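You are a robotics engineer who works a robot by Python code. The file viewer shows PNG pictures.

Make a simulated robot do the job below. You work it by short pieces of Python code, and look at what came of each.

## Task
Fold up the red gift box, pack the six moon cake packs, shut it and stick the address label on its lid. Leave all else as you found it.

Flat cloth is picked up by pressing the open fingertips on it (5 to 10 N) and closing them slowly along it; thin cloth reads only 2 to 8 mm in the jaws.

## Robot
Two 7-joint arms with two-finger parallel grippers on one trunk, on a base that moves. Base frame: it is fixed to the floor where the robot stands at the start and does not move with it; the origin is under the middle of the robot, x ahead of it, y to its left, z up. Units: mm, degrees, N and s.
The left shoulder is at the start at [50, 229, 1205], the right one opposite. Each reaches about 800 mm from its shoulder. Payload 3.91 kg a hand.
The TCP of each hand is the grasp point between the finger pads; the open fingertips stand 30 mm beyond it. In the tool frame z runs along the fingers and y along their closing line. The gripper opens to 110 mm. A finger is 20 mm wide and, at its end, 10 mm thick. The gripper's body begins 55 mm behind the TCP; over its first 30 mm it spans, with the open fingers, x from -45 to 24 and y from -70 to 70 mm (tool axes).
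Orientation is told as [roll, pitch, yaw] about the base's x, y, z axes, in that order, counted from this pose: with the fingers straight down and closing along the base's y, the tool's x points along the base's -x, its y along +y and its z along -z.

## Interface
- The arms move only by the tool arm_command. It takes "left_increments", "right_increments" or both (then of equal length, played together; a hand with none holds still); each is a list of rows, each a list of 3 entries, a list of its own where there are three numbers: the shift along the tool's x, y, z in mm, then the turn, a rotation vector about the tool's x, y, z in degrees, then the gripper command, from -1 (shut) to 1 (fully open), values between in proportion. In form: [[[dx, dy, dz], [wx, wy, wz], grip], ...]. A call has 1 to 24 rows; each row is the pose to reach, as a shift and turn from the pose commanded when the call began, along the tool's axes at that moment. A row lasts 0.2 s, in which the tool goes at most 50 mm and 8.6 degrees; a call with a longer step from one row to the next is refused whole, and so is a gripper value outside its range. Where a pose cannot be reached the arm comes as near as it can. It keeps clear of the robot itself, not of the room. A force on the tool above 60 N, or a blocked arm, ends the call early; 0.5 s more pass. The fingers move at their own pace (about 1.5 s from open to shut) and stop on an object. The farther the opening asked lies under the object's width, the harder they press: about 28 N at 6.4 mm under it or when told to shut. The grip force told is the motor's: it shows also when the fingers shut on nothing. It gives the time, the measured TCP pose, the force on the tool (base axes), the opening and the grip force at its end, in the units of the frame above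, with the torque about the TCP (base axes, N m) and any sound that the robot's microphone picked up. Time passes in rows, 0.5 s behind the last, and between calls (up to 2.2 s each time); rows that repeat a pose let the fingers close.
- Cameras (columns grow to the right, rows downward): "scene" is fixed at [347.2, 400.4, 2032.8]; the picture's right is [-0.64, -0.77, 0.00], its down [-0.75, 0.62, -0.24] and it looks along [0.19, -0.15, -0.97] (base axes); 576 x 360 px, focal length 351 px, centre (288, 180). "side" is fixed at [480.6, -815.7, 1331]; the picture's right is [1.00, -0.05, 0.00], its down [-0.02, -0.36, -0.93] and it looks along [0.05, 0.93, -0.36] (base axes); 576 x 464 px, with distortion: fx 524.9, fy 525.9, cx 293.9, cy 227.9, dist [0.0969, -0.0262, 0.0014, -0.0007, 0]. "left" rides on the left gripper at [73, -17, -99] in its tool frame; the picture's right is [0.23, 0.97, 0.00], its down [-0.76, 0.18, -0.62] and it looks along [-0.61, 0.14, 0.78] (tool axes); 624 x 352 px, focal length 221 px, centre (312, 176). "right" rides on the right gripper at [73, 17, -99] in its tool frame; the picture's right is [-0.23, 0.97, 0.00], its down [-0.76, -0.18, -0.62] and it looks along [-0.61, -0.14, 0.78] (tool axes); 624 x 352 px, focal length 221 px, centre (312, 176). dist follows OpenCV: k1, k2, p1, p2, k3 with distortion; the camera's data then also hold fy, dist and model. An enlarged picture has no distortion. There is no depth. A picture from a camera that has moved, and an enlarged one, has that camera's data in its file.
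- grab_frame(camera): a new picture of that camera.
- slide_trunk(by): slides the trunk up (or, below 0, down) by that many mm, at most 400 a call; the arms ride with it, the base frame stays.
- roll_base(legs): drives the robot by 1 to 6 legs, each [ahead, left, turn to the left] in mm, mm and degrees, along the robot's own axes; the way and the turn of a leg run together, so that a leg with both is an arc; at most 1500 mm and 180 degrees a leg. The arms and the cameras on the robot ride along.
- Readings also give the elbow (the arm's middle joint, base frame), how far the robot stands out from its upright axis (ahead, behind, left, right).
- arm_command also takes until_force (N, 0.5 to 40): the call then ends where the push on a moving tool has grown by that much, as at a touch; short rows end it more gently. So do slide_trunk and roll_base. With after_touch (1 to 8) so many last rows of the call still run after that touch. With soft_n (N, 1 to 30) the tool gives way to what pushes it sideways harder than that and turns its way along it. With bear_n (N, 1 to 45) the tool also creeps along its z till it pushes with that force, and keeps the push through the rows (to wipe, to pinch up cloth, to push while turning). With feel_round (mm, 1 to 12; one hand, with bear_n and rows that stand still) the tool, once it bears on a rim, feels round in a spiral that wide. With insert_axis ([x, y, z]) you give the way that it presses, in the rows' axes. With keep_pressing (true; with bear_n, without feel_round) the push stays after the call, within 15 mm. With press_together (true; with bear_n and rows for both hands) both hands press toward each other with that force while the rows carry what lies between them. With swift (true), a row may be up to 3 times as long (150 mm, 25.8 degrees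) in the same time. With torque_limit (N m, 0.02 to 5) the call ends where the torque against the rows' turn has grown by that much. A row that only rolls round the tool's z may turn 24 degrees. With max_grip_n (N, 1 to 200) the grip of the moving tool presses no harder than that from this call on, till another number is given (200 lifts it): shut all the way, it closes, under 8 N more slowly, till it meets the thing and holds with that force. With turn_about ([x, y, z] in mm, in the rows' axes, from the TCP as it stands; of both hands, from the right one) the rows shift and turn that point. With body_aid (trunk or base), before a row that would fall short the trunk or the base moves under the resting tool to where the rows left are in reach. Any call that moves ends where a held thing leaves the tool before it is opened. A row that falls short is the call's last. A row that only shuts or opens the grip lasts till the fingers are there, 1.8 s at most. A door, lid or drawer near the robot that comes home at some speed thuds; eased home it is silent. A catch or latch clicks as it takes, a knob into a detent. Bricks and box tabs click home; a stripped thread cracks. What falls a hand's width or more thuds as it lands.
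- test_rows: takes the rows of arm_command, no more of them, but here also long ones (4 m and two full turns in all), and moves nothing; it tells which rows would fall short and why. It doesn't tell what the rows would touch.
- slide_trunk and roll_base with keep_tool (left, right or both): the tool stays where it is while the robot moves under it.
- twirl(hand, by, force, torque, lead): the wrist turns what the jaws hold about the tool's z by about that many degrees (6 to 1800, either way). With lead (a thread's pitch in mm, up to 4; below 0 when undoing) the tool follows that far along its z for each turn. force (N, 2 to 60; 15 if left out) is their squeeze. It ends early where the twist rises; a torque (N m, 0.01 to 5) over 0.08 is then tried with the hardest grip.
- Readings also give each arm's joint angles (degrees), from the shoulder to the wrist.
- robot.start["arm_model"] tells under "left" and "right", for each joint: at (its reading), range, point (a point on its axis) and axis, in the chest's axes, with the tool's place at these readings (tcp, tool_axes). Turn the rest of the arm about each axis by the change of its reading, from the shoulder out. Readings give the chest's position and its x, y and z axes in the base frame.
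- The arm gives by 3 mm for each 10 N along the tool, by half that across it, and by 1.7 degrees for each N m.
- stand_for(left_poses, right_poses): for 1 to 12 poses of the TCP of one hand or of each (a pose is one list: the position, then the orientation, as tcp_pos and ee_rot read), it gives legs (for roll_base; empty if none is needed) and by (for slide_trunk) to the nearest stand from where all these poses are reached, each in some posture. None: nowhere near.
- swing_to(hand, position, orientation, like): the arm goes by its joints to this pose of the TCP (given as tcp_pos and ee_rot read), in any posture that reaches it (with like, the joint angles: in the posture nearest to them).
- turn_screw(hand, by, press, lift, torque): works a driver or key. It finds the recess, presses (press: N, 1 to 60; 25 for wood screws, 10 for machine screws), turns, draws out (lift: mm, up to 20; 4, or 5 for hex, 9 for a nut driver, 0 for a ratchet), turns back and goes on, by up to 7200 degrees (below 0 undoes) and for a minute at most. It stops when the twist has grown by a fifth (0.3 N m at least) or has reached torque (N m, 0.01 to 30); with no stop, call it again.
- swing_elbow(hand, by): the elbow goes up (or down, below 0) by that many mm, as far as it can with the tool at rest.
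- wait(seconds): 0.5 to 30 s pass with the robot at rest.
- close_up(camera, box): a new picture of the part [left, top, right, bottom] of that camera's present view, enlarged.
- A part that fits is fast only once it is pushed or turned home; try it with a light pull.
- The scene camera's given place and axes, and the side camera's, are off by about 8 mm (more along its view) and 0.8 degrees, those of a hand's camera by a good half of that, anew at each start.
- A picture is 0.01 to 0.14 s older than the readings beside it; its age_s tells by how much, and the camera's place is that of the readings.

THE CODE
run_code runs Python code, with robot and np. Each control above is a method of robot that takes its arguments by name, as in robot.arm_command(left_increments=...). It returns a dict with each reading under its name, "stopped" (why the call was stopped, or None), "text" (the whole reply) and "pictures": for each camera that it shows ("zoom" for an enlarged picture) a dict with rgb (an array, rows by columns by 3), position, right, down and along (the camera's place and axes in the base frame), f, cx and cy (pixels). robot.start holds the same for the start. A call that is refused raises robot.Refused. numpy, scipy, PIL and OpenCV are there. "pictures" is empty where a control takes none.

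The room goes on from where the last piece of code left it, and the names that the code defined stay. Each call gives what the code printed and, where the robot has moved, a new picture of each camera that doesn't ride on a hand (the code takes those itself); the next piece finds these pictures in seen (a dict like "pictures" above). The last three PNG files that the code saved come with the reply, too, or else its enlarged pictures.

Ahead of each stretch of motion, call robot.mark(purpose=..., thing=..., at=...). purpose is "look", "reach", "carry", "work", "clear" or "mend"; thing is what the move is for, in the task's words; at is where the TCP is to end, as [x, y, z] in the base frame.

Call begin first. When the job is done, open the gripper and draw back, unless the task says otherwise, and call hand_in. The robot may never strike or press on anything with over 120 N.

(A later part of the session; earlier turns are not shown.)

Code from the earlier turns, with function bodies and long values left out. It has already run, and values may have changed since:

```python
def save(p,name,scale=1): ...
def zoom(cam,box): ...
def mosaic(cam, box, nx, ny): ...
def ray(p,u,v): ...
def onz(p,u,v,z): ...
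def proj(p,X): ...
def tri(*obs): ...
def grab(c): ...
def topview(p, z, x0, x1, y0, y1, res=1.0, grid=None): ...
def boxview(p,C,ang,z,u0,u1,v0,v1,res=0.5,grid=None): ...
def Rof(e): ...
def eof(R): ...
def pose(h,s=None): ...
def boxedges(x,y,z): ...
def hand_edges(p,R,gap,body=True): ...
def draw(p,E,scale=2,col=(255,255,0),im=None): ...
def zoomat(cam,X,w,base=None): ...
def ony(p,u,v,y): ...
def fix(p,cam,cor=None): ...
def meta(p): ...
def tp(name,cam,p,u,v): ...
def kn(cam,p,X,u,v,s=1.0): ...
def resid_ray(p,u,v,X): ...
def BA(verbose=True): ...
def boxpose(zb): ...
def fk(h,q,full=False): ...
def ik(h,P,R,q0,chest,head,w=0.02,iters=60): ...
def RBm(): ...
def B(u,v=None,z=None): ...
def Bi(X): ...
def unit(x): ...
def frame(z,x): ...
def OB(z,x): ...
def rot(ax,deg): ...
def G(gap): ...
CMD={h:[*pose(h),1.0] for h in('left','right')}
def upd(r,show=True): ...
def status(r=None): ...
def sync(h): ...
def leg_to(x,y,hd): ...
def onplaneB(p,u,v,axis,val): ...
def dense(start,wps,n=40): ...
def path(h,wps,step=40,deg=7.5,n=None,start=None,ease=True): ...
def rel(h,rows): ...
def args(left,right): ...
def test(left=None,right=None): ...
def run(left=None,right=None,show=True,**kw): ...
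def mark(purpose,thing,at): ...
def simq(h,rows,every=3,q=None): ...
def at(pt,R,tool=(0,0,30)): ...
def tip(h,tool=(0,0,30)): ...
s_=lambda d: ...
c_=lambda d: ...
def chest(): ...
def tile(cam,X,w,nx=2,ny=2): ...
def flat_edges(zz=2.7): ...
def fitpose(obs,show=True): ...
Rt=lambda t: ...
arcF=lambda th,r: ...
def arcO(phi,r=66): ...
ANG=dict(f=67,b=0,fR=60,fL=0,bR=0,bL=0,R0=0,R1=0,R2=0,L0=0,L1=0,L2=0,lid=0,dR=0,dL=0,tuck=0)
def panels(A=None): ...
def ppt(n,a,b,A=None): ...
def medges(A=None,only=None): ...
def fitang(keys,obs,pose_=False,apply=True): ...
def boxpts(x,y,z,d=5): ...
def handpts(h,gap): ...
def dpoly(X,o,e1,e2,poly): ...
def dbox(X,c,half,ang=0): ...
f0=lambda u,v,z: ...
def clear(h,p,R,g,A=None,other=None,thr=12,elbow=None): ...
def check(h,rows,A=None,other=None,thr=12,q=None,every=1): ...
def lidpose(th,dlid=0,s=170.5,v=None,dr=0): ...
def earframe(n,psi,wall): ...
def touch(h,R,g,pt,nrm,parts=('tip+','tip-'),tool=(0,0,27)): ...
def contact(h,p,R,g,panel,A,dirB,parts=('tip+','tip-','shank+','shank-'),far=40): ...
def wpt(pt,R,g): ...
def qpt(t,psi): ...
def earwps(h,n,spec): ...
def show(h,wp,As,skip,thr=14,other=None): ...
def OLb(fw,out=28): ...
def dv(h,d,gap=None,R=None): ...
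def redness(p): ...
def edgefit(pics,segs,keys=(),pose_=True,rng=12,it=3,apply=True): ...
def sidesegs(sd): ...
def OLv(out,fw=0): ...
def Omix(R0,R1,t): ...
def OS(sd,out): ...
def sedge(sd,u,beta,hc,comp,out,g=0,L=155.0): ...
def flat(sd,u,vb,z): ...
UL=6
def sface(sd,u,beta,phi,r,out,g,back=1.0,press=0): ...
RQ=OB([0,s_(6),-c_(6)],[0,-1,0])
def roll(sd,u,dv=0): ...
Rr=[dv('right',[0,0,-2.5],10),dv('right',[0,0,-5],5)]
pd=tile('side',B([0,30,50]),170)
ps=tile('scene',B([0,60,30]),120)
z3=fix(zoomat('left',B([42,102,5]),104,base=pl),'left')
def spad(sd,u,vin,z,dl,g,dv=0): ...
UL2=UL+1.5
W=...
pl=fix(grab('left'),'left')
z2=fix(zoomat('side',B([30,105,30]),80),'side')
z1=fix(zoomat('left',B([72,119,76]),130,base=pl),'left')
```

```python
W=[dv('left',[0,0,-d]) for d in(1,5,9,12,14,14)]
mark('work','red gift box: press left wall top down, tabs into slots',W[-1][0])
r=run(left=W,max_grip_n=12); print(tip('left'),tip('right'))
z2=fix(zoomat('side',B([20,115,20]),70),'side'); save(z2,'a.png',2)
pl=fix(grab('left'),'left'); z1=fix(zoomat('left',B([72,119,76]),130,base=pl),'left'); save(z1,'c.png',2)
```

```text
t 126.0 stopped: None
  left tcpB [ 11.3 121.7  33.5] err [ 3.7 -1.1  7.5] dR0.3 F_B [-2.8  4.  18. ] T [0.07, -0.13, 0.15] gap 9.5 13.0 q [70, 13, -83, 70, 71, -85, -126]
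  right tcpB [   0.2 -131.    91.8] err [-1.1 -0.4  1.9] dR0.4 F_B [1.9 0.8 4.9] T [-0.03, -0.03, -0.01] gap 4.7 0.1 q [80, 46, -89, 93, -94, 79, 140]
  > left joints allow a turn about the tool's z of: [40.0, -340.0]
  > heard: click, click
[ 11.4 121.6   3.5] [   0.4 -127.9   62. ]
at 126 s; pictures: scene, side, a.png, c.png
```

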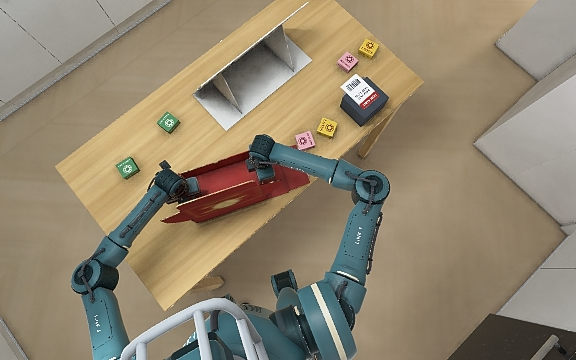

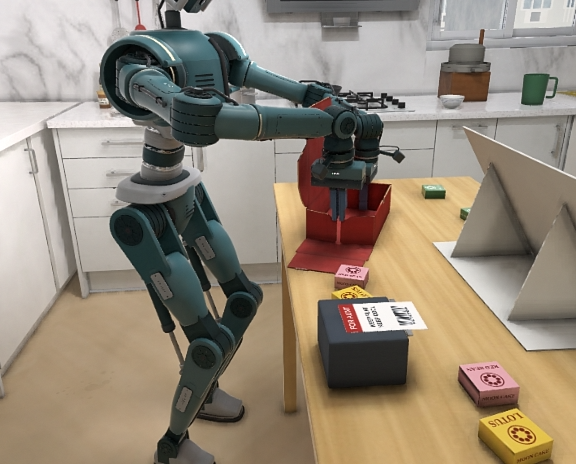

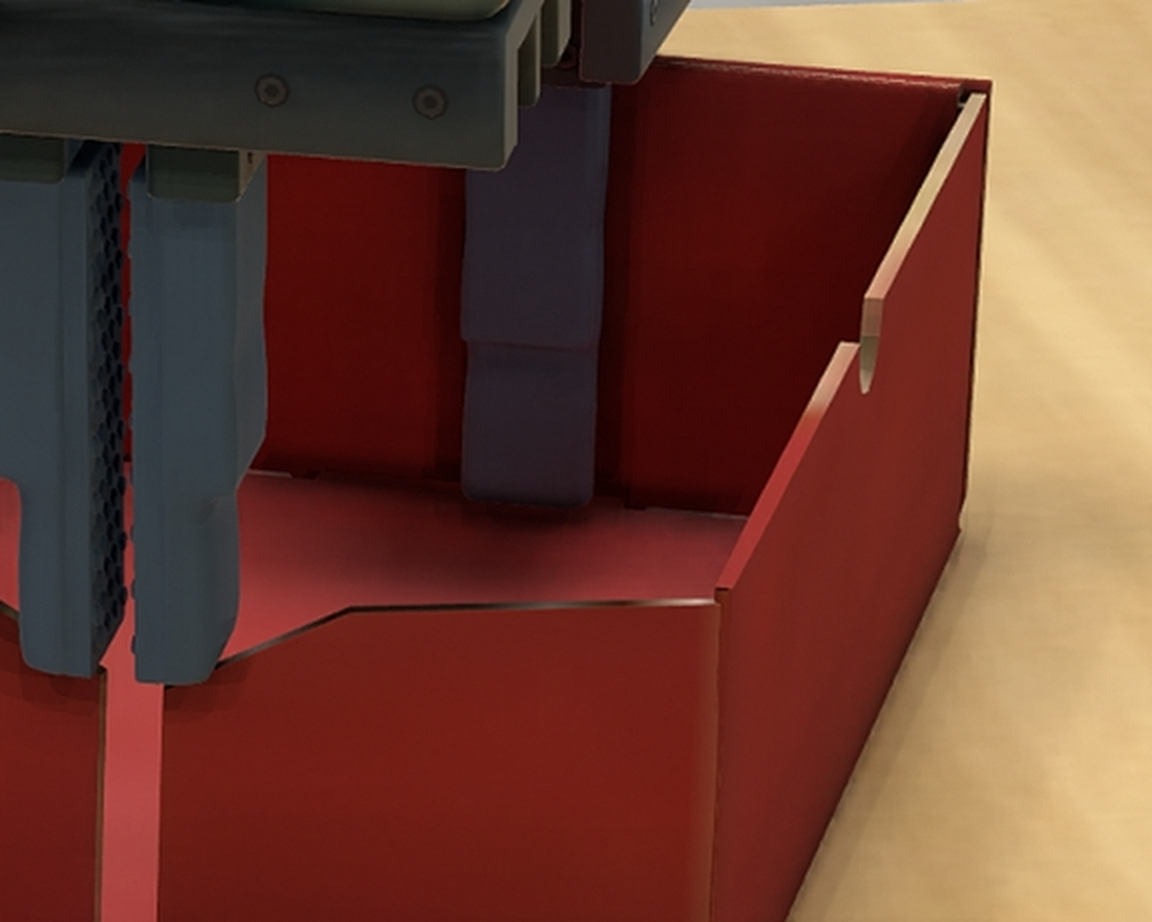

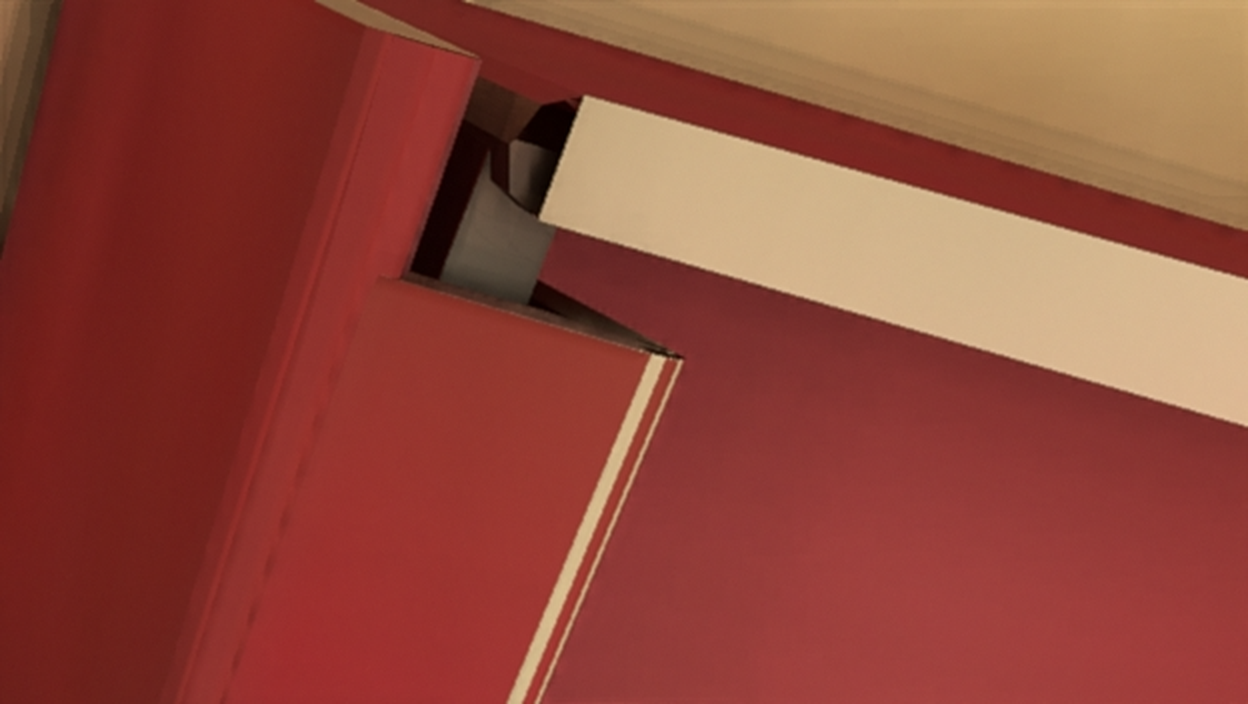

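```python
ANG.update(L0=90,L1=90,L2=90,f=89,b=89)
ps=tile('scene',B([-10,-60,30]),190); pd=tile('side',B([-10,-120,60]),250)
edgefit([ps],sidesegs('R'),rng=12,apply=False)
E=medges(None); save(draw(ps,E,1),'a.png'); save(draw(pd,E,1),'b.png')
def sback(sd,u,v,z,out,g=0): R=OS(sd,out);return [at([u,sd*v,z],R,(0,sd*(g/2+10),30)),R,G(g)]
def sideplan(sd,u):
    k='L' if sd>0 else 'R'
    lift=[sback(sd,u,*a) for a in((274,5.3,5),(273,14.5,12),(270.3,28.4,20),(265.3,44,26),(256,53,29),(246,58,30),(238,61,30))]
    A1=[{k+'0':0,k+'1':p/2,k+'2':p/2} for p in(3,10,21,33,44,52,57)]
    s2=[(10,58,68,30,0),(21,59,68,30,0),(33,60,68,29,10),(45,60,68,28,24),(57,60,68,26,38),(69,60,68,24,52),(80,60,68,22,66),(89,62,68,20,80)]
    up=[sface(sd,u,*a) for a in s2];A2=[{k+'0':a[0],k+'1':a[1]/2,k+'2':a[1]/2} for a in s2]
    dn=[];A3=[]
    for phi,r_,out,vo,back in((76,68,13,141,1),(90,58,6,137,0),(104,61,2,133,0),(118,64.5,0,130,0),(132,68,0,128,0),(146,71,-1,128,0),(158,73.5,-2,128.5,0)):
        w=sface(sd,u,90,phi,r_,out,0,back,press=.5);pin=Bi(w[0]+w[1]@[0,0,30]);g=(vo-sd*pin[1])/c_(out)
        dn.append(sface(sd,u,90,phi,r_,out,g,back,press=.5));A3.append({k+'0':90,k+'1':phi/2,k+'2':phi/2})
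    fin=[spad(sd,u,*a) for a in((99.2,11,1.8,28),(107.4,10.5,1.2,19),(115.6,10.5,.5,10),(120.5,10.5,0,0),(120.5,10.5,0,0))]
    return lift,up,dn,fin,A1,A2,A3
lift,up,dn,fin,A1,A2,A3=sideplan(-1,10)
othL=[*pose('left'),G(9)]
RVr=OS(-1,0)
go=path('right',[[at([1,-130,78],RQ),RQ,G(0)],wpt([4,-175,84],Omix(RQ,RVr,.3),-1),wpt([8,-255,58],Omix(RQ,RVr,.75),-1),wpt([8,-292,20],RVr,-1),wpt([8,-293.5,8],RVr,-1)],step=38,deg=8)
print(len(go)); q=check('right',go,other=othL,thr=10)
print([round((w[2]+1)*55,1) for w in up+dn+fin])
show('right',go[::3]+lift+up+dn+fin[:4],[{}]*len(go[::3])+A1+A2+A3+[A3[-1]]*4,['R2','table','R0','R1','base','fR','bR'],other=othL,thr=20)
```

```text
n 32 med|res| 0.24 {} dC(box) [1.6 0.3] da -0.06 {'R0': 0.0, 'R2': -0.3}
13
r 12 [   8. -294.   38.]  [(6.6, 'tip-', 'R2'), (8.0, 'tip+', 'table'), (8.0, 'tip-', 'table')]
[0.0, 0.0, 10.0, 24.0, 38.0, 52.0, 66.0, 80.0, 73.3, 70.1, 67.8, 63.7, 56.6, 47.3, 37.0, 28.0, 19.0, 10.0, 0.0, 0.0]
{} [   1. -133.   79.] q [82, 46, -89, 93, -92, 81, 135]  []
{} [   4. -175.   84.] q [83, 50, -89, 91, -91, 83, 106]  []
{} [   7. -223.   73.] q [82, 54, -90, 89, -92, 83, 77]  []
{} [   8. -268.   49.] q [80, 57, -91, 86, -94, 80, 48]  []
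{} [   8. -294.    8.] q [76, 58, -93, 82, -96, 74, 29]  []
{'R0': 0, 'R1': 1.5, 'R2': 1.5} [  10. -284.    4.] q [75, 58, -91, 81, -91, 72, 25]  []
{'R0': 0, 'R1': 5.0, 'R2': 5.0} [  10. -283.   12.] q [73, 60, -89, 79, -84, 71, 19]  []
{'R0': 0, 'R1': 10.5, 'R2': 10.5} [  10. -280.   25.] q [72, 62, -86, 76, -75, 71, 12]  []
{'R0': 0, 'R1': 16.5, 'R2': 16.5} [  10. -274.   40.] q [71, 62, -84, 75, -69, 72, 8]  []
{'R0': 0, 'R1': 22.0, 'R2': 22.0} [  10. -265.   48.] q [71, 63, -83, 75, -67, 72, 7]  []
{'R0': 0, 'R1': 26.0, 'R2': 26.0} [  10. -255.   53.] q [71, 62, -83, 76, -66, 72, 9]  []
{'R0': 0, 'R1': 28.5, 'R2': 28.5} [  10. -247.   56.] q [71, 62, -83, 77, -66, 72, 10]  []
{'R0': 10, 'R1': 29.0, 'R2': 29.0} [  10. -237.   70.] q [73, 62, -82, 79, -67, 72, 13]  []
{'R0': 21, 'R1': 29.5, 'R2': 29.5} [  10. -219.   89.] q [75, 62, -82, 82, -68, 73, 17]  []
{'R0': 33, 'R1': 30.0, 'R2': 30.0} [  10. -202.  103.] q [77, 61, -82, 85, -69, 74, 22]  []
{'R0': 45, 'R1': 30.0, 'R2': 30.0} [  10. -184.  111.] q [78, 60, -82, 87, -71, 74, 26]  []
{'R0': 57, 'R1': 30.0, 'R2': 30.0} [  10. -165.  115.] q [80, 57, -83, 89, -73, 74, 30]  []
{'R0': 69, 'R1': 30.0, 'R2': 30.0} [  10. -145.  113.] q [81, 55, -84, 90, -76, 74, 35]  []
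{'R0': 80, 'R1': 30.0, 'R2': 30.0} [  10. -128.  107.] q [81, 52, -85, 91, -78, 73, 38]  []
{'R0': 89, 'R1': 31.0, 'R2': 31.0} [  10. -115.   97.] q [81, 50, -87, 91, -81, 73, 41]  []
{'R0': 90, 'R1': 38.0, 'R2': 38.0} [  10. -105.   88.] q [83, 45, -90, 91, -86, 76, 47]  []
{'R0': 90, 'R1': 45.0, 'R2': 45.0} [  10. -102.   79.] q [85, 41, -93, 90, -90, 79, 51]  []
{'R0': 90, 'R1': 52.0, 'R2': 52.0} [ 10. -99.  68.] q [85, 38, -94, 89, -93, 81, 54]  []
{'R0': 90, 'R1': 59.0, 'R2': 59.0} [ 10. -98.  54.] q [84, 37, -96, 88, -95, 80, 55]  []
{'R0': 90, 'R1': 66.0, 'R2': 66.0} [  10. -100.   39.] q [83, 37, -96, 87, -96, 79, 54]  []
{'R0': 90, 'R1': 73.0, 'R2': 73.0} [  10. -104.   27.] q [82, 36, -97, 86, -97, 78, 54]  []
{'R0': 90, 'R1': 79.0, 'R2': 79.0} [  10. -110.   17.] q [81, 36, -98, 86, -98, 78, 54]  []
{'R0': 90, 'R1': 79.0, 'R2': 79.0} [  10. -113.   11.] q [80, 37, -98, 86, -98, 77, 54]  [(16.2, 'body', 'R1'), (16.2, 'body', 'R2'), (17.6, 'body', 'R0')]
{'R0': 90, 'R1': 79.0, 'R2': 79.0} [  10. -117.   11.] q [80, 38, -98, 86, -98, 76, 53]  [(15.4, 'body', 'R1'), (15.4, 'body', 'R2'), (16.6, 'body', 'R0')]
{'R0': 90, 'R1': 79.0, 'R2': 79.0} [  10. -121.   11.] q [80, 38, -98, 86, -97, 76, 52]  [(15.2, 'body', 'R1'), (15.2, 'body', 'R2'), (16.6, 'body', 'R0')]
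{'R0': 90, 'R1': 79.0, 'R2': 79.0} [  10. -121.   11.] q [80, 39, -98, 86, -97, 76, 52]  [(15.3, 'body', 'R1'), (15.3, 'body', 'R2'), (16.5, 'body', 'R0')]
at 126 s; pictures: a.png, b.png
```

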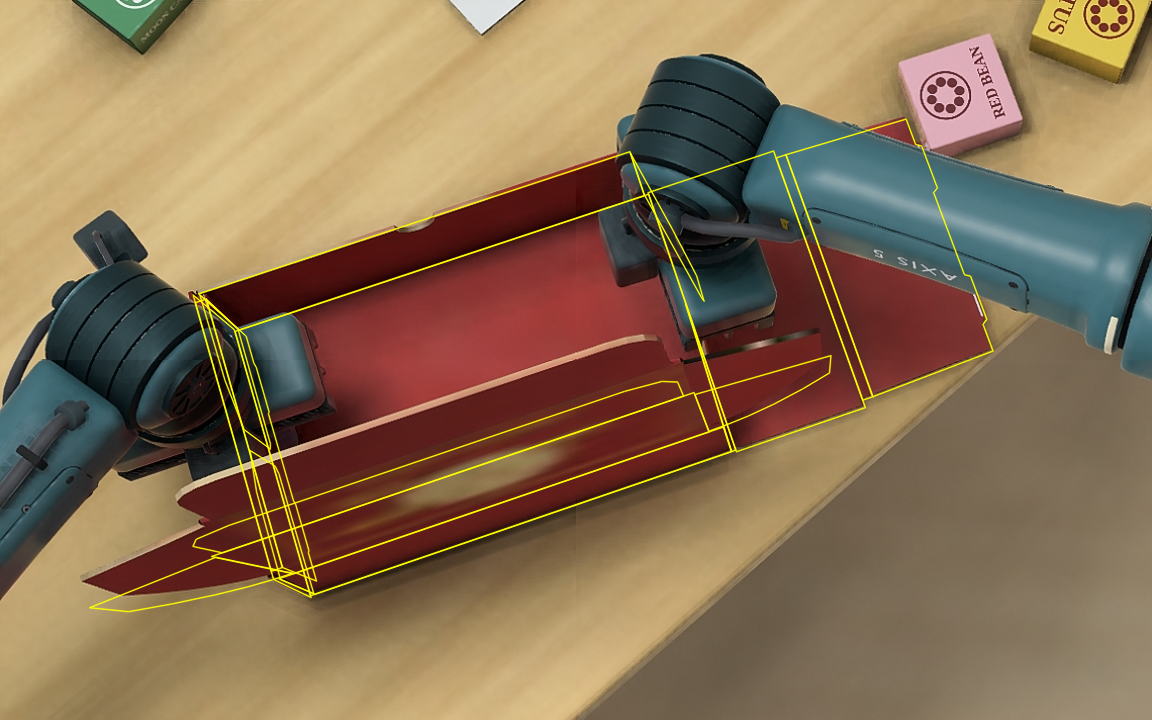

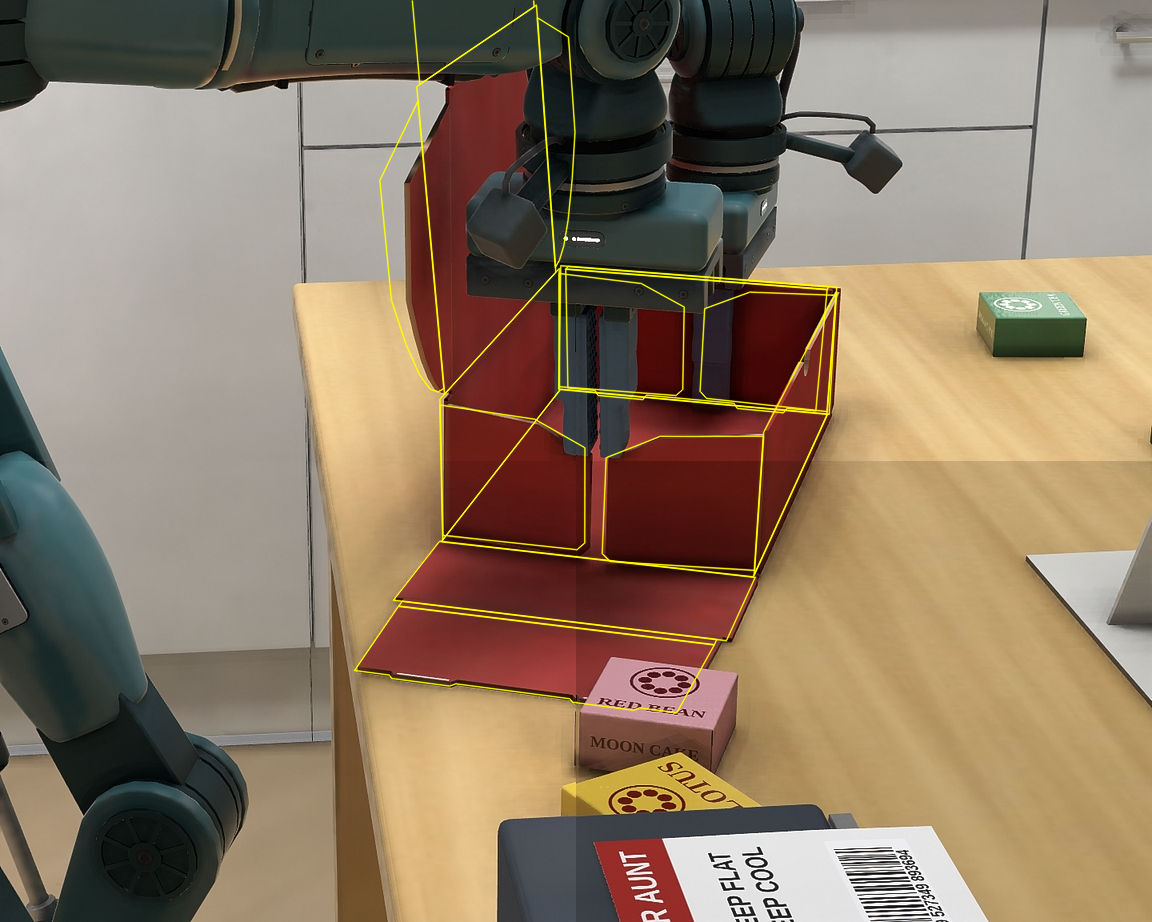

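```python
if test(right=go):
    mark('reach','red gift box: right side panel edge',go[-1][0])
    r=run(left=[CMD['left']],right=go,max_grip_n=200); print(tip('right',(0,-10,30)))
pr=fix(grab('right'),'right')
ps=tile('scene',B([-10,-60,30]),190); pd=tile('side',B([-10,-120,60]),250)
edgefit([ps],sidesegs('R'),rng=12,apply=False)
E=medges(None)
z=fix(zoomat('right',B([20,-280,2]),170,base=pr),'right'); save(draw(z,E+hand_edges(*pose('right'),0,False),2),'a.png')
save(draw(pr,E,2),'b.png'); save(draw(pd,E,1),'c.png')
```

```text
test(13): every row is in reach
t 129.1 stopped: None
  left tcpB [ 11.  121.2  32.6] err [ 3.2 -1.4  6.6] dR0.3 F_B [-0.6  2.  17.1] T [0.04, -0.07, 0.04] gap 8.9 27.2 q [70, 13, -83, 70, 71, -85, -126]
  right tcpB [   5.1 -294.5   37.6] err [-3.   0.1 -0.4] dR0.3 F_B [-0.8  0.  -0.7] T [-0.01, 0.01, -0.03] gap 0.0 22.2 q [76, 58, -93, 83, -96, 75, 29]
  > left joints allow a turn about the tool's z of: [40.0, -340.0]
  > right joints allow a turn about the tool's z of: [140.0, -200.0]
[   5.1 -284.6    7.5]
n 52 med|res| 0.74 {} dC(box) [2.6 0. ] da -0.27 {'R0': -0.8, 'R2': -0.7}
at 129 s; pictures: scene, side, a.png, b.png, c.png
```

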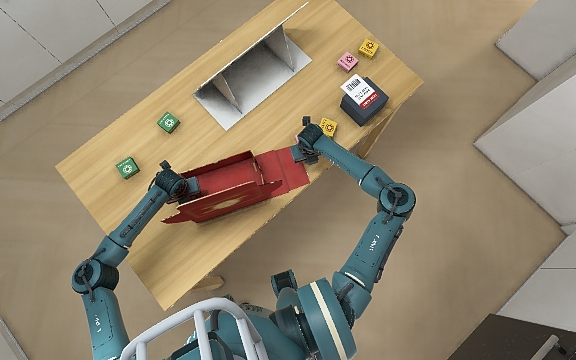

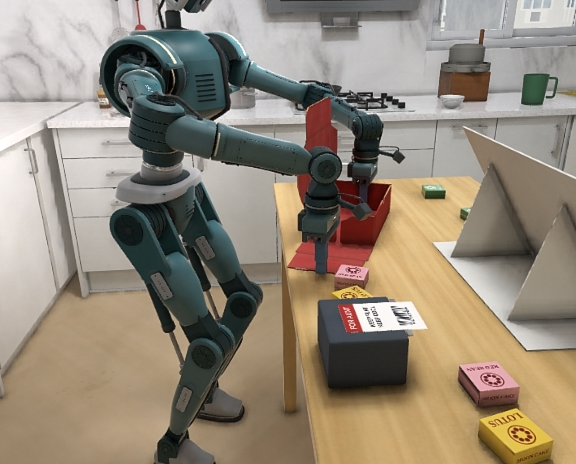

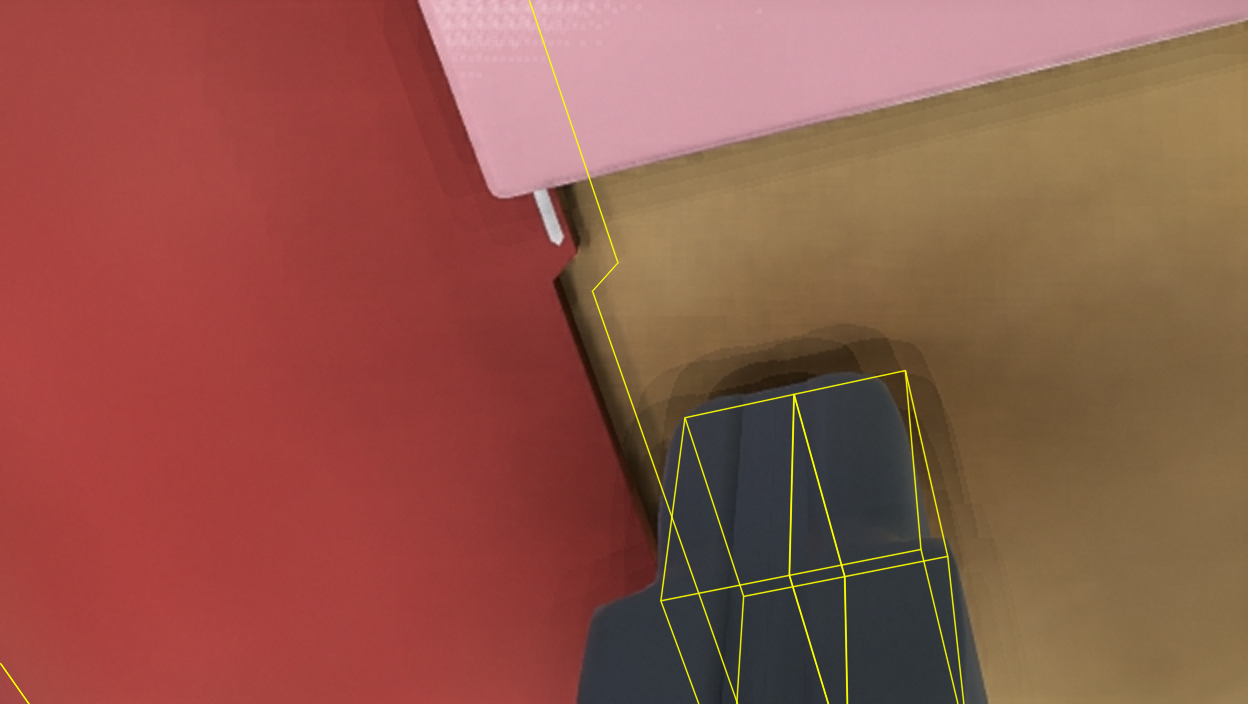

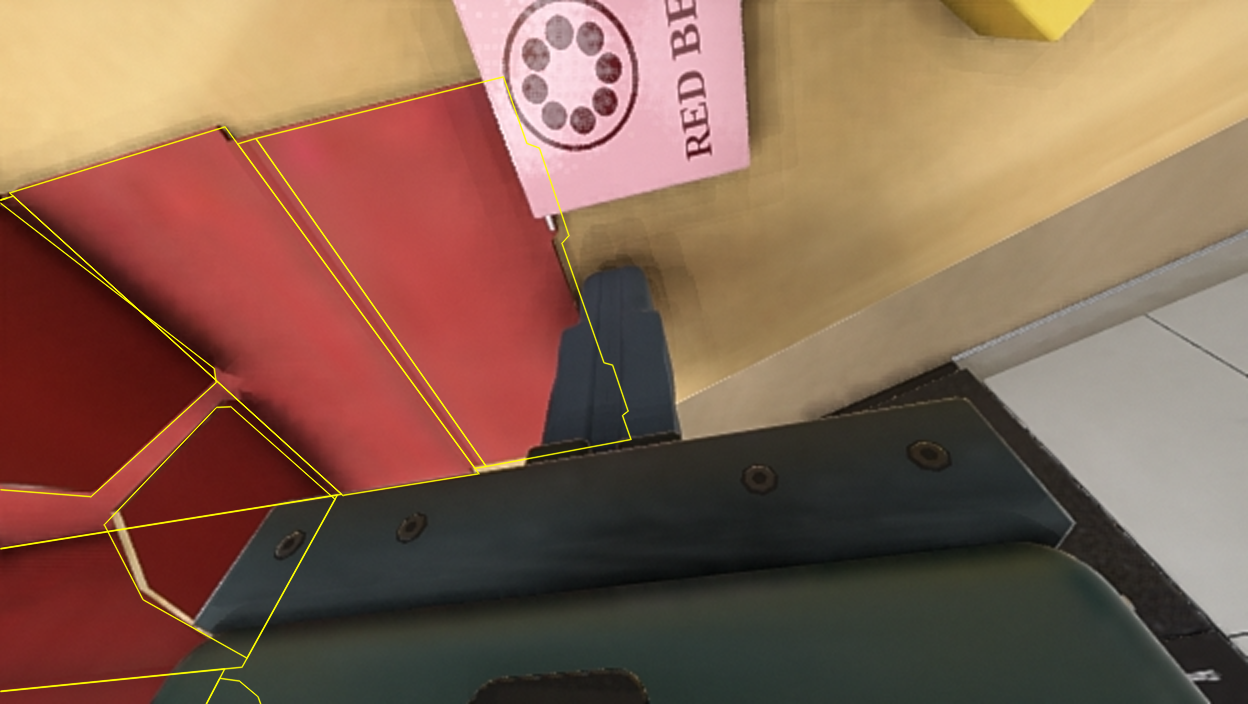

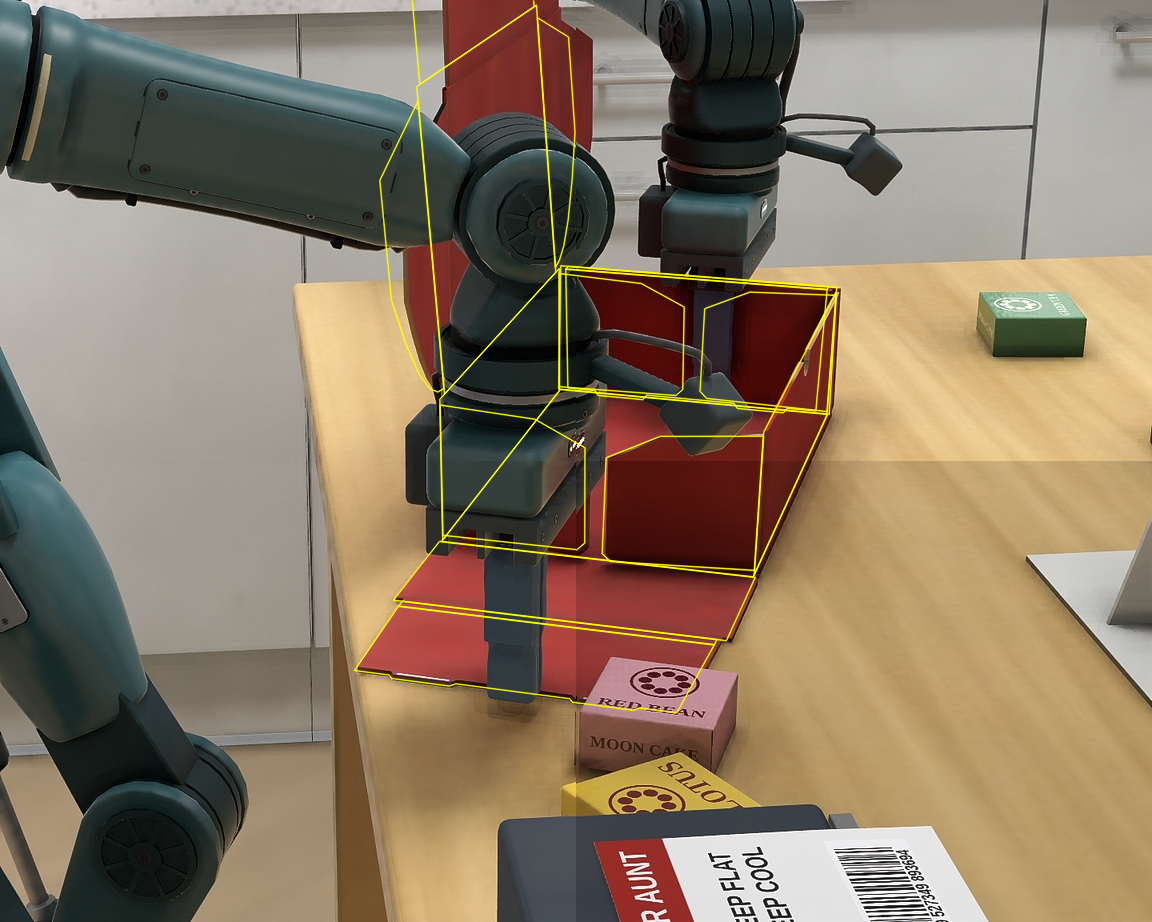

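```python
for n,(p_,u,v) in dict(tab_root=(z,554/2,281/2),edge=(z,640/2,510/2),tab=(z,577/2,252/2),outer_corner=(pr,220/2,128/2),strip=(pr,233/2,145/2),foot=(pr,8/2,192/2)).items(): print(n,onplaneB(p_,u,v,2,2.7))
print('finger back in picture',[ (np.round((onplaneB(z,u/2,v/2,2,zz)),1)) for u,v,zz in((742,405,7.5),(806,381,7.5))], tip('right',(10,0,30)))
```

```text
tab_root [  28.2 -276.4    2.7]
edge [   4.1 -276.6    2.7]
tab [  30.3 -279.2    2.7]
outer_corner [  80.6 -199.5    2.7]
strip [  76.1 -199.6    2.7]
foot [  80.8 -125.1    2.7]
finger back in picture [array([  15.2, -289.9,    7.5]), array([  16.1, -296. ,    7.5])] [  15.1 -294.7    7.6]
at 129 s; pictures: none, as the robot has not moved
```

```python
UR=10
land=[flat(-1,UR,279.8,0.3),flat(-1,UR,275.8,-0.4),flat(-1,UR,272,-0.2),flat(-1,UR,271.8,1)]
lift=[sback(-1,UR,*a) for a in((271.8,6.5,5),(271,15.5,12),(268.3,29.4,20),(263.3,45,26),(254.5,53.5,29),(245,58,30),(237,60.5,30))]
s2=[(10,58,66,30,0),(21,59,66,30,0),(33,60,66,29,10),(45,60,66,28,24),(57,60,66,26,38),(69,60,66,24,52),(80,60,66,22,66),(89,62,66,20,80)]
up=[sface(-1,UR,*a) for a in s2]
for w in up: w[0]=w[0]+RBm()@[0,0.8,1]
rows=land+lift+up
if test(right=rows):
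    mark('work','red gift box: raise right side wall',rows[-1][0])
    r=run(right=rows); print(tip('right',(0,-50,30)))
ANG.update(R0=89,R1=31,R2=31,fR=90,bR=90,lid=1)
pr=fix(grab('right'),'right'); ps=tile('scene',B([-10,-30,30]),160)
E=medges(None); save(draw(pr,E,2),'a.png'); save(draw(ps,E,1),'b.png'); pl=fix(grab('left'),'left'); save(pl,'c.png',2)
```

```text
test(19): every row is in reach
t 134.0 stopped: None
  left tcpB [ 10.9 121.3  32.6] err [ 3.2 -1.3  6.6] dR0.2 F_B [-1.2  1.7 17.5] T [0.09, -0.05, -0.02] gap 8.9 28.0 q [70, 13, -83, 70, 71, -85, -126]
  right tcpB [   8.4 -125.7  124.7] err [-1.3  1.3 -0.7] dR0.5 F_B [-0.  -0.2 -0.3] T [0.03, 0.0, 0.0] gap 80.5 0.0 q [81, 50, -86, 92, -81, 73, 42]
  > right joints allow a turn about the tool's z of: [130.0, -210.0]
[  8.9 -68.5 113.4]
at 134 s; pictures: scene, side, a.png, b.png, c.png
```

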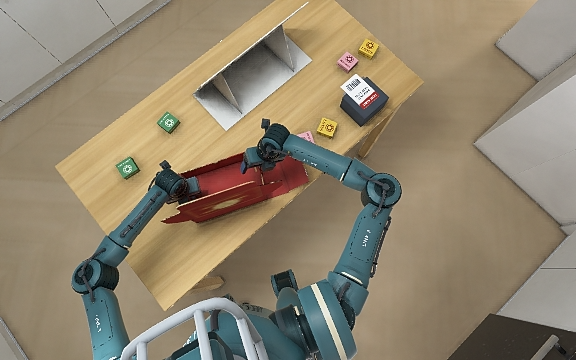

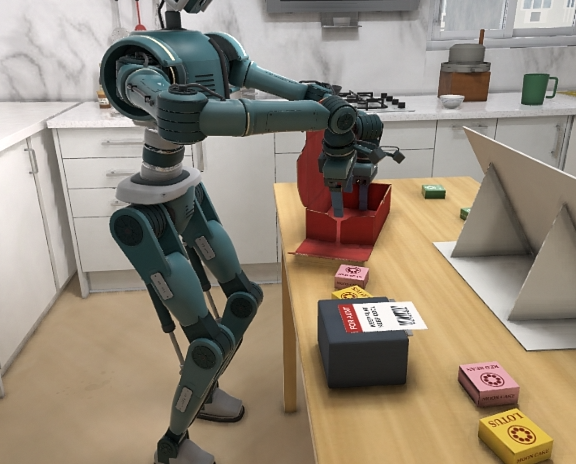

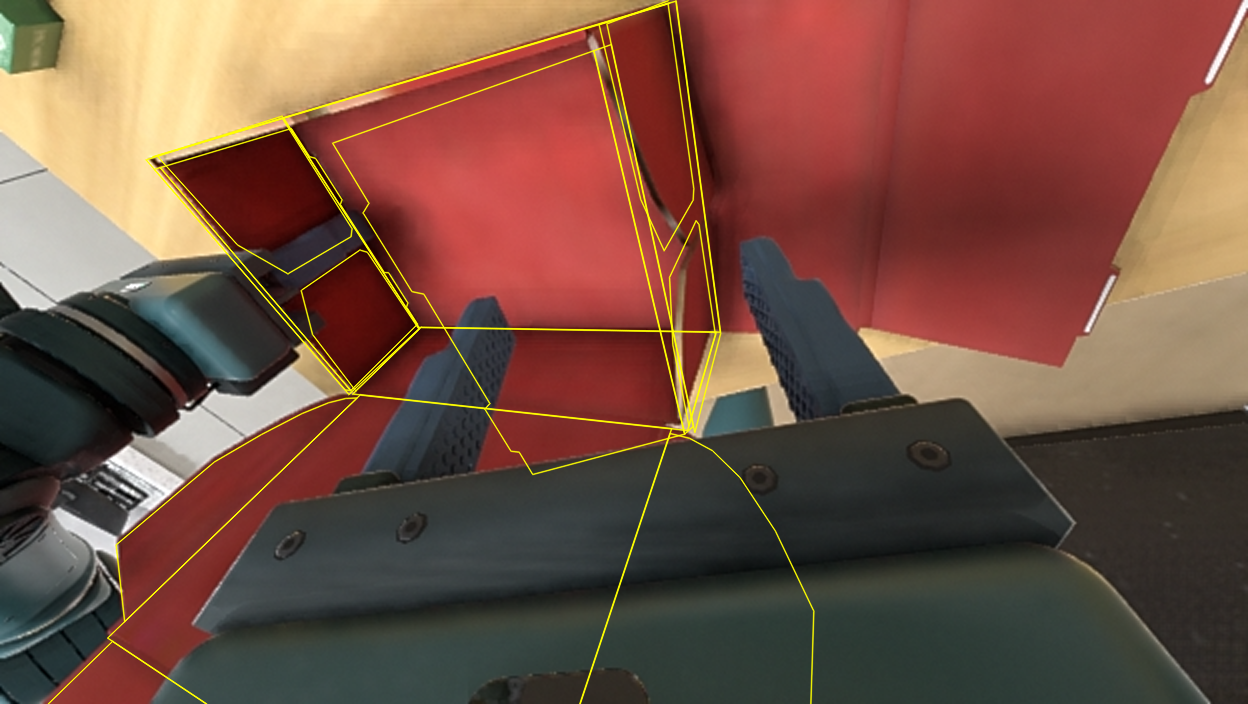

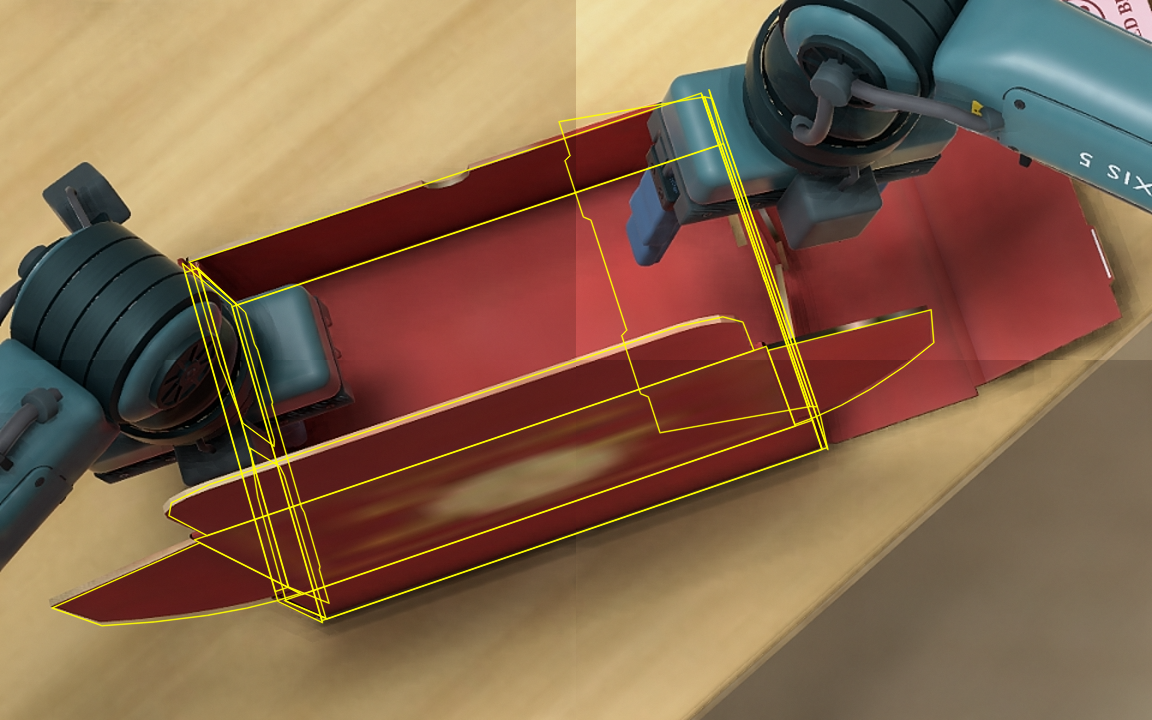

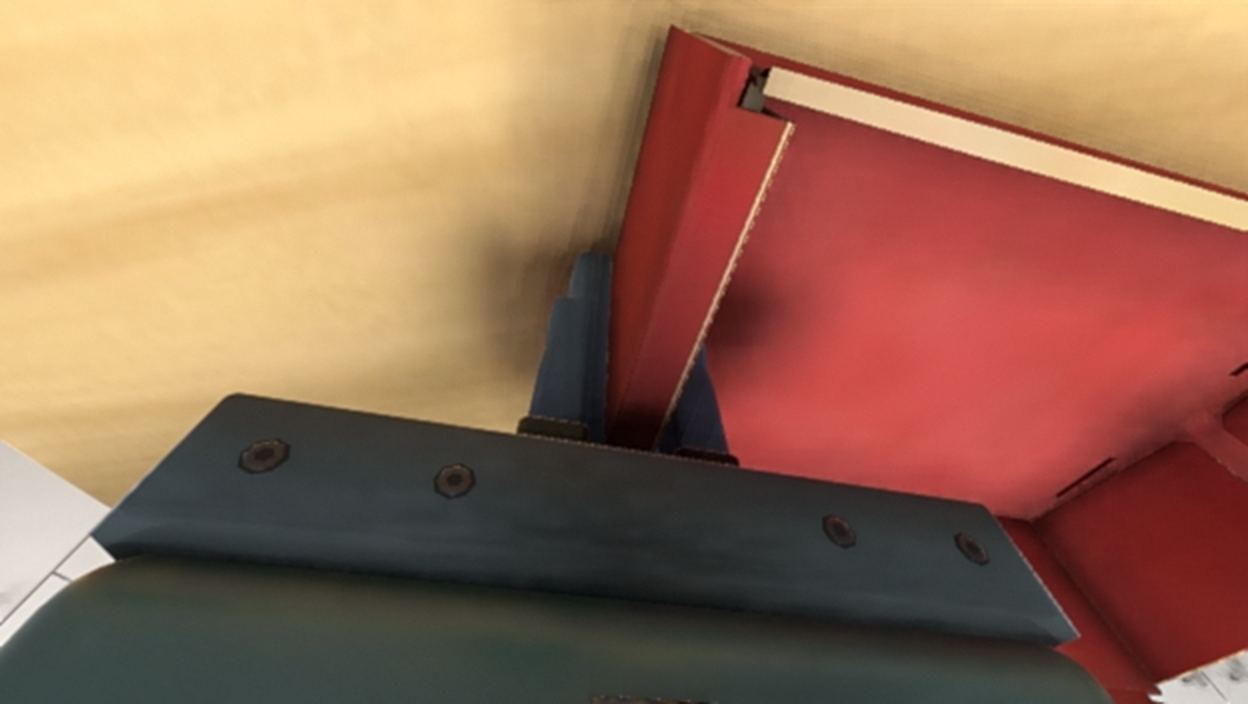

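```python
pd=tile('side',B([-10,-200,40]),200)
ANG.update(R0=2,R1=10,R2=10)
fitang(['R0','R1','R2'],[(pr,1063/2,366/2,'R2',-73.5,71.5),(pr,862/2,330/2,'R0',-80.5,76.5),(pr,1192/2,93/2,'R2',26,71.5),(pr,1112/2,265/2,'R2',-26,71.5),(ps,1119,317,'R2',-73.5,71.5),(ps,977,396,'R0',-80.5,76.5)])
print(ppt('R2',0,71.5),ppt('R0',0,76.5))
save(draw(pd,medges(None),1),'a.png')
```

```text
{'R0': -3.7, 'R1': 9.4, 'R2': 19.8} pose [] res [0.3 1.4 1.6 0.4 2.7 2.4]
[   0.  -270.3   27.8] [   0.  -199.8   -3.6]
at 134 s; pictures: a.png
```

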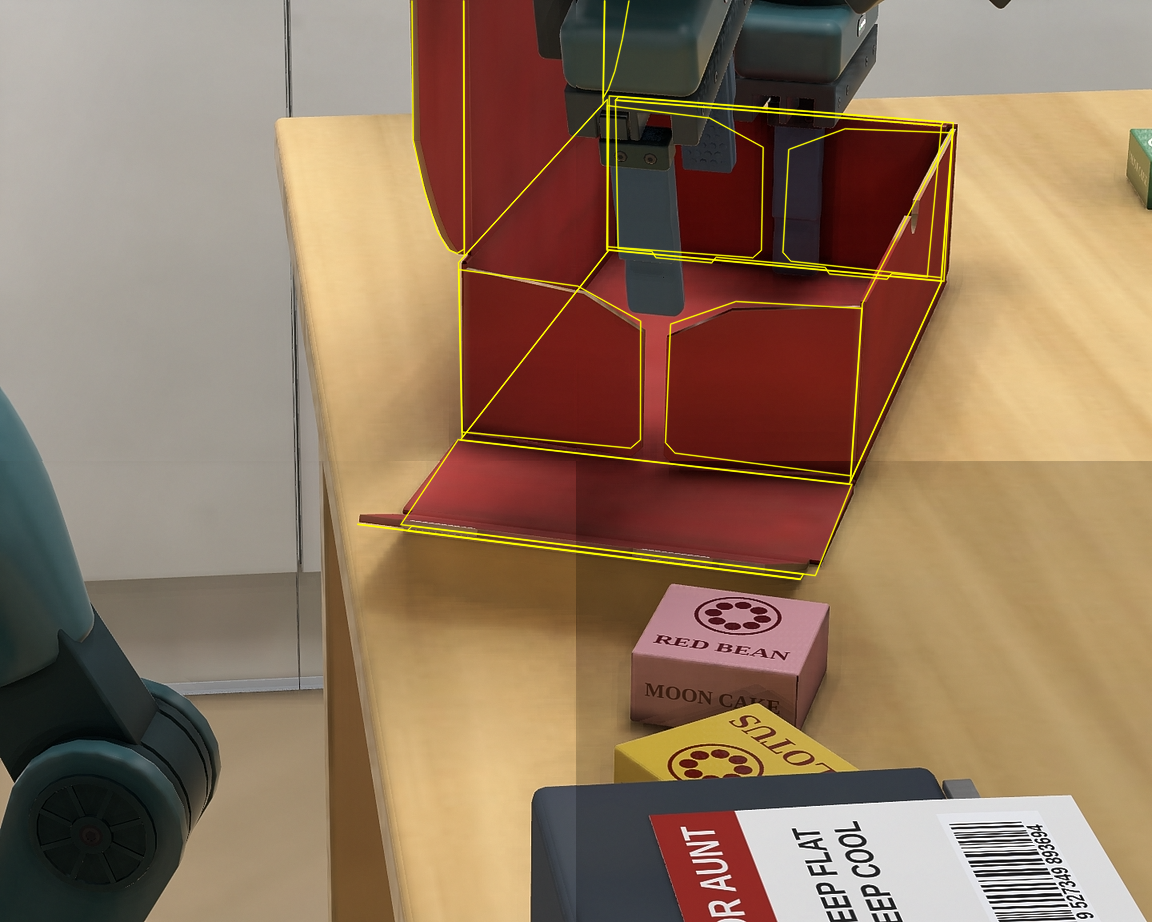

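```python
ANG.update(R0=0)
fitang(['R1','R2'],[(pr,1063/2,366/2,'R2',-73.5,71.5),(pr,1192/2,93/2,'R2',26,71.5),(pr,1112/2,265/2,'R2',-26,71.5),(ps,1119,317,'R2',-73.5,71.5),(pd,360,518,'R2',-73.5,71.5)])
print(ppt('R2',0,71.5))
back=path('right',[sback(-1,UR,165,118,22,44),sback(-1,UR,252,92,27,10),sback(-1,UR,289,56,30,0),sback(-1,UR,278,32,30,0),sback(-1,UR,269,17,30,0)],step=38)
check('right',back,other=othL,thr=6)
lift=[sback(-1,UR,*a) for a in((265.5,19,30),(260.9,25.5,30),(253.8,36.3,30),(244.9,45.8,30),(236.8,53,30))]
s2=[(9,58,63,30,0),(20,59,63,30,0),(32,60,63,29,10),(44,60,63,28,24),(56,60,63,26,38),(68,60,63,24,52),(79,60,63,22,66),(88,62,63,20,78)]
up=[sface(-1,UR,*a) for a in s2]
for w in up: w[0]=w[0]+RBm()@[0,0.5,0.5]
print(len(back))
if test(right=back):
    mark('mend','red gift box: get under the right side panel again',back[-1][0]); r=run(right=back)
    pr=fix(grab('right'),'right'); save(draw(pr,medges(None),2),'a.png')
    save(zoomat('side',B([10,-270,25]),110),'b.png',2); print(tip('right',(0,-10,30)))
```

```text
{'R1': -30.9, 'R2': 56.3} pose [] res [0.7 1.9 0.4 2.7 1. ]
[   0.  -269.7   29. ]
r 6 [  10. -301.   51.]  [(4.4, 'tip-', 'R2')]
r 7 [  10. -293.   38.]  [(3.1, 'tip-', 'R2')]
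8
test(8): every row is in reach
t 136.1 stopped: None
  left tcpB [ 11.  121.2  32.6] err [ 3.2 -1.4  6.6] dR0.2 F_B [-0.2  1.7 16.8] T [0.08, -0.0, -0.02] gap 8.9 27.7 q [70, 13, -83, 70, 71, -85, -126]
  right tcpB [   9.4 -292.5   36.5] err [-0.5  0.3 -1.5] dR0.4 F_B [-0.2  0.   1.2] T [-0.01, 0.02, -0.03] gap 0.0 21.0 q [67, 61, -84, 70, -64, 69, 1]
  > right joints allow a turn about the tool's z of: [170.0, -170.0]
[   9.6 -268.9   15.5]
at 136 s; pictures: scene, side, a.png, b.png
```

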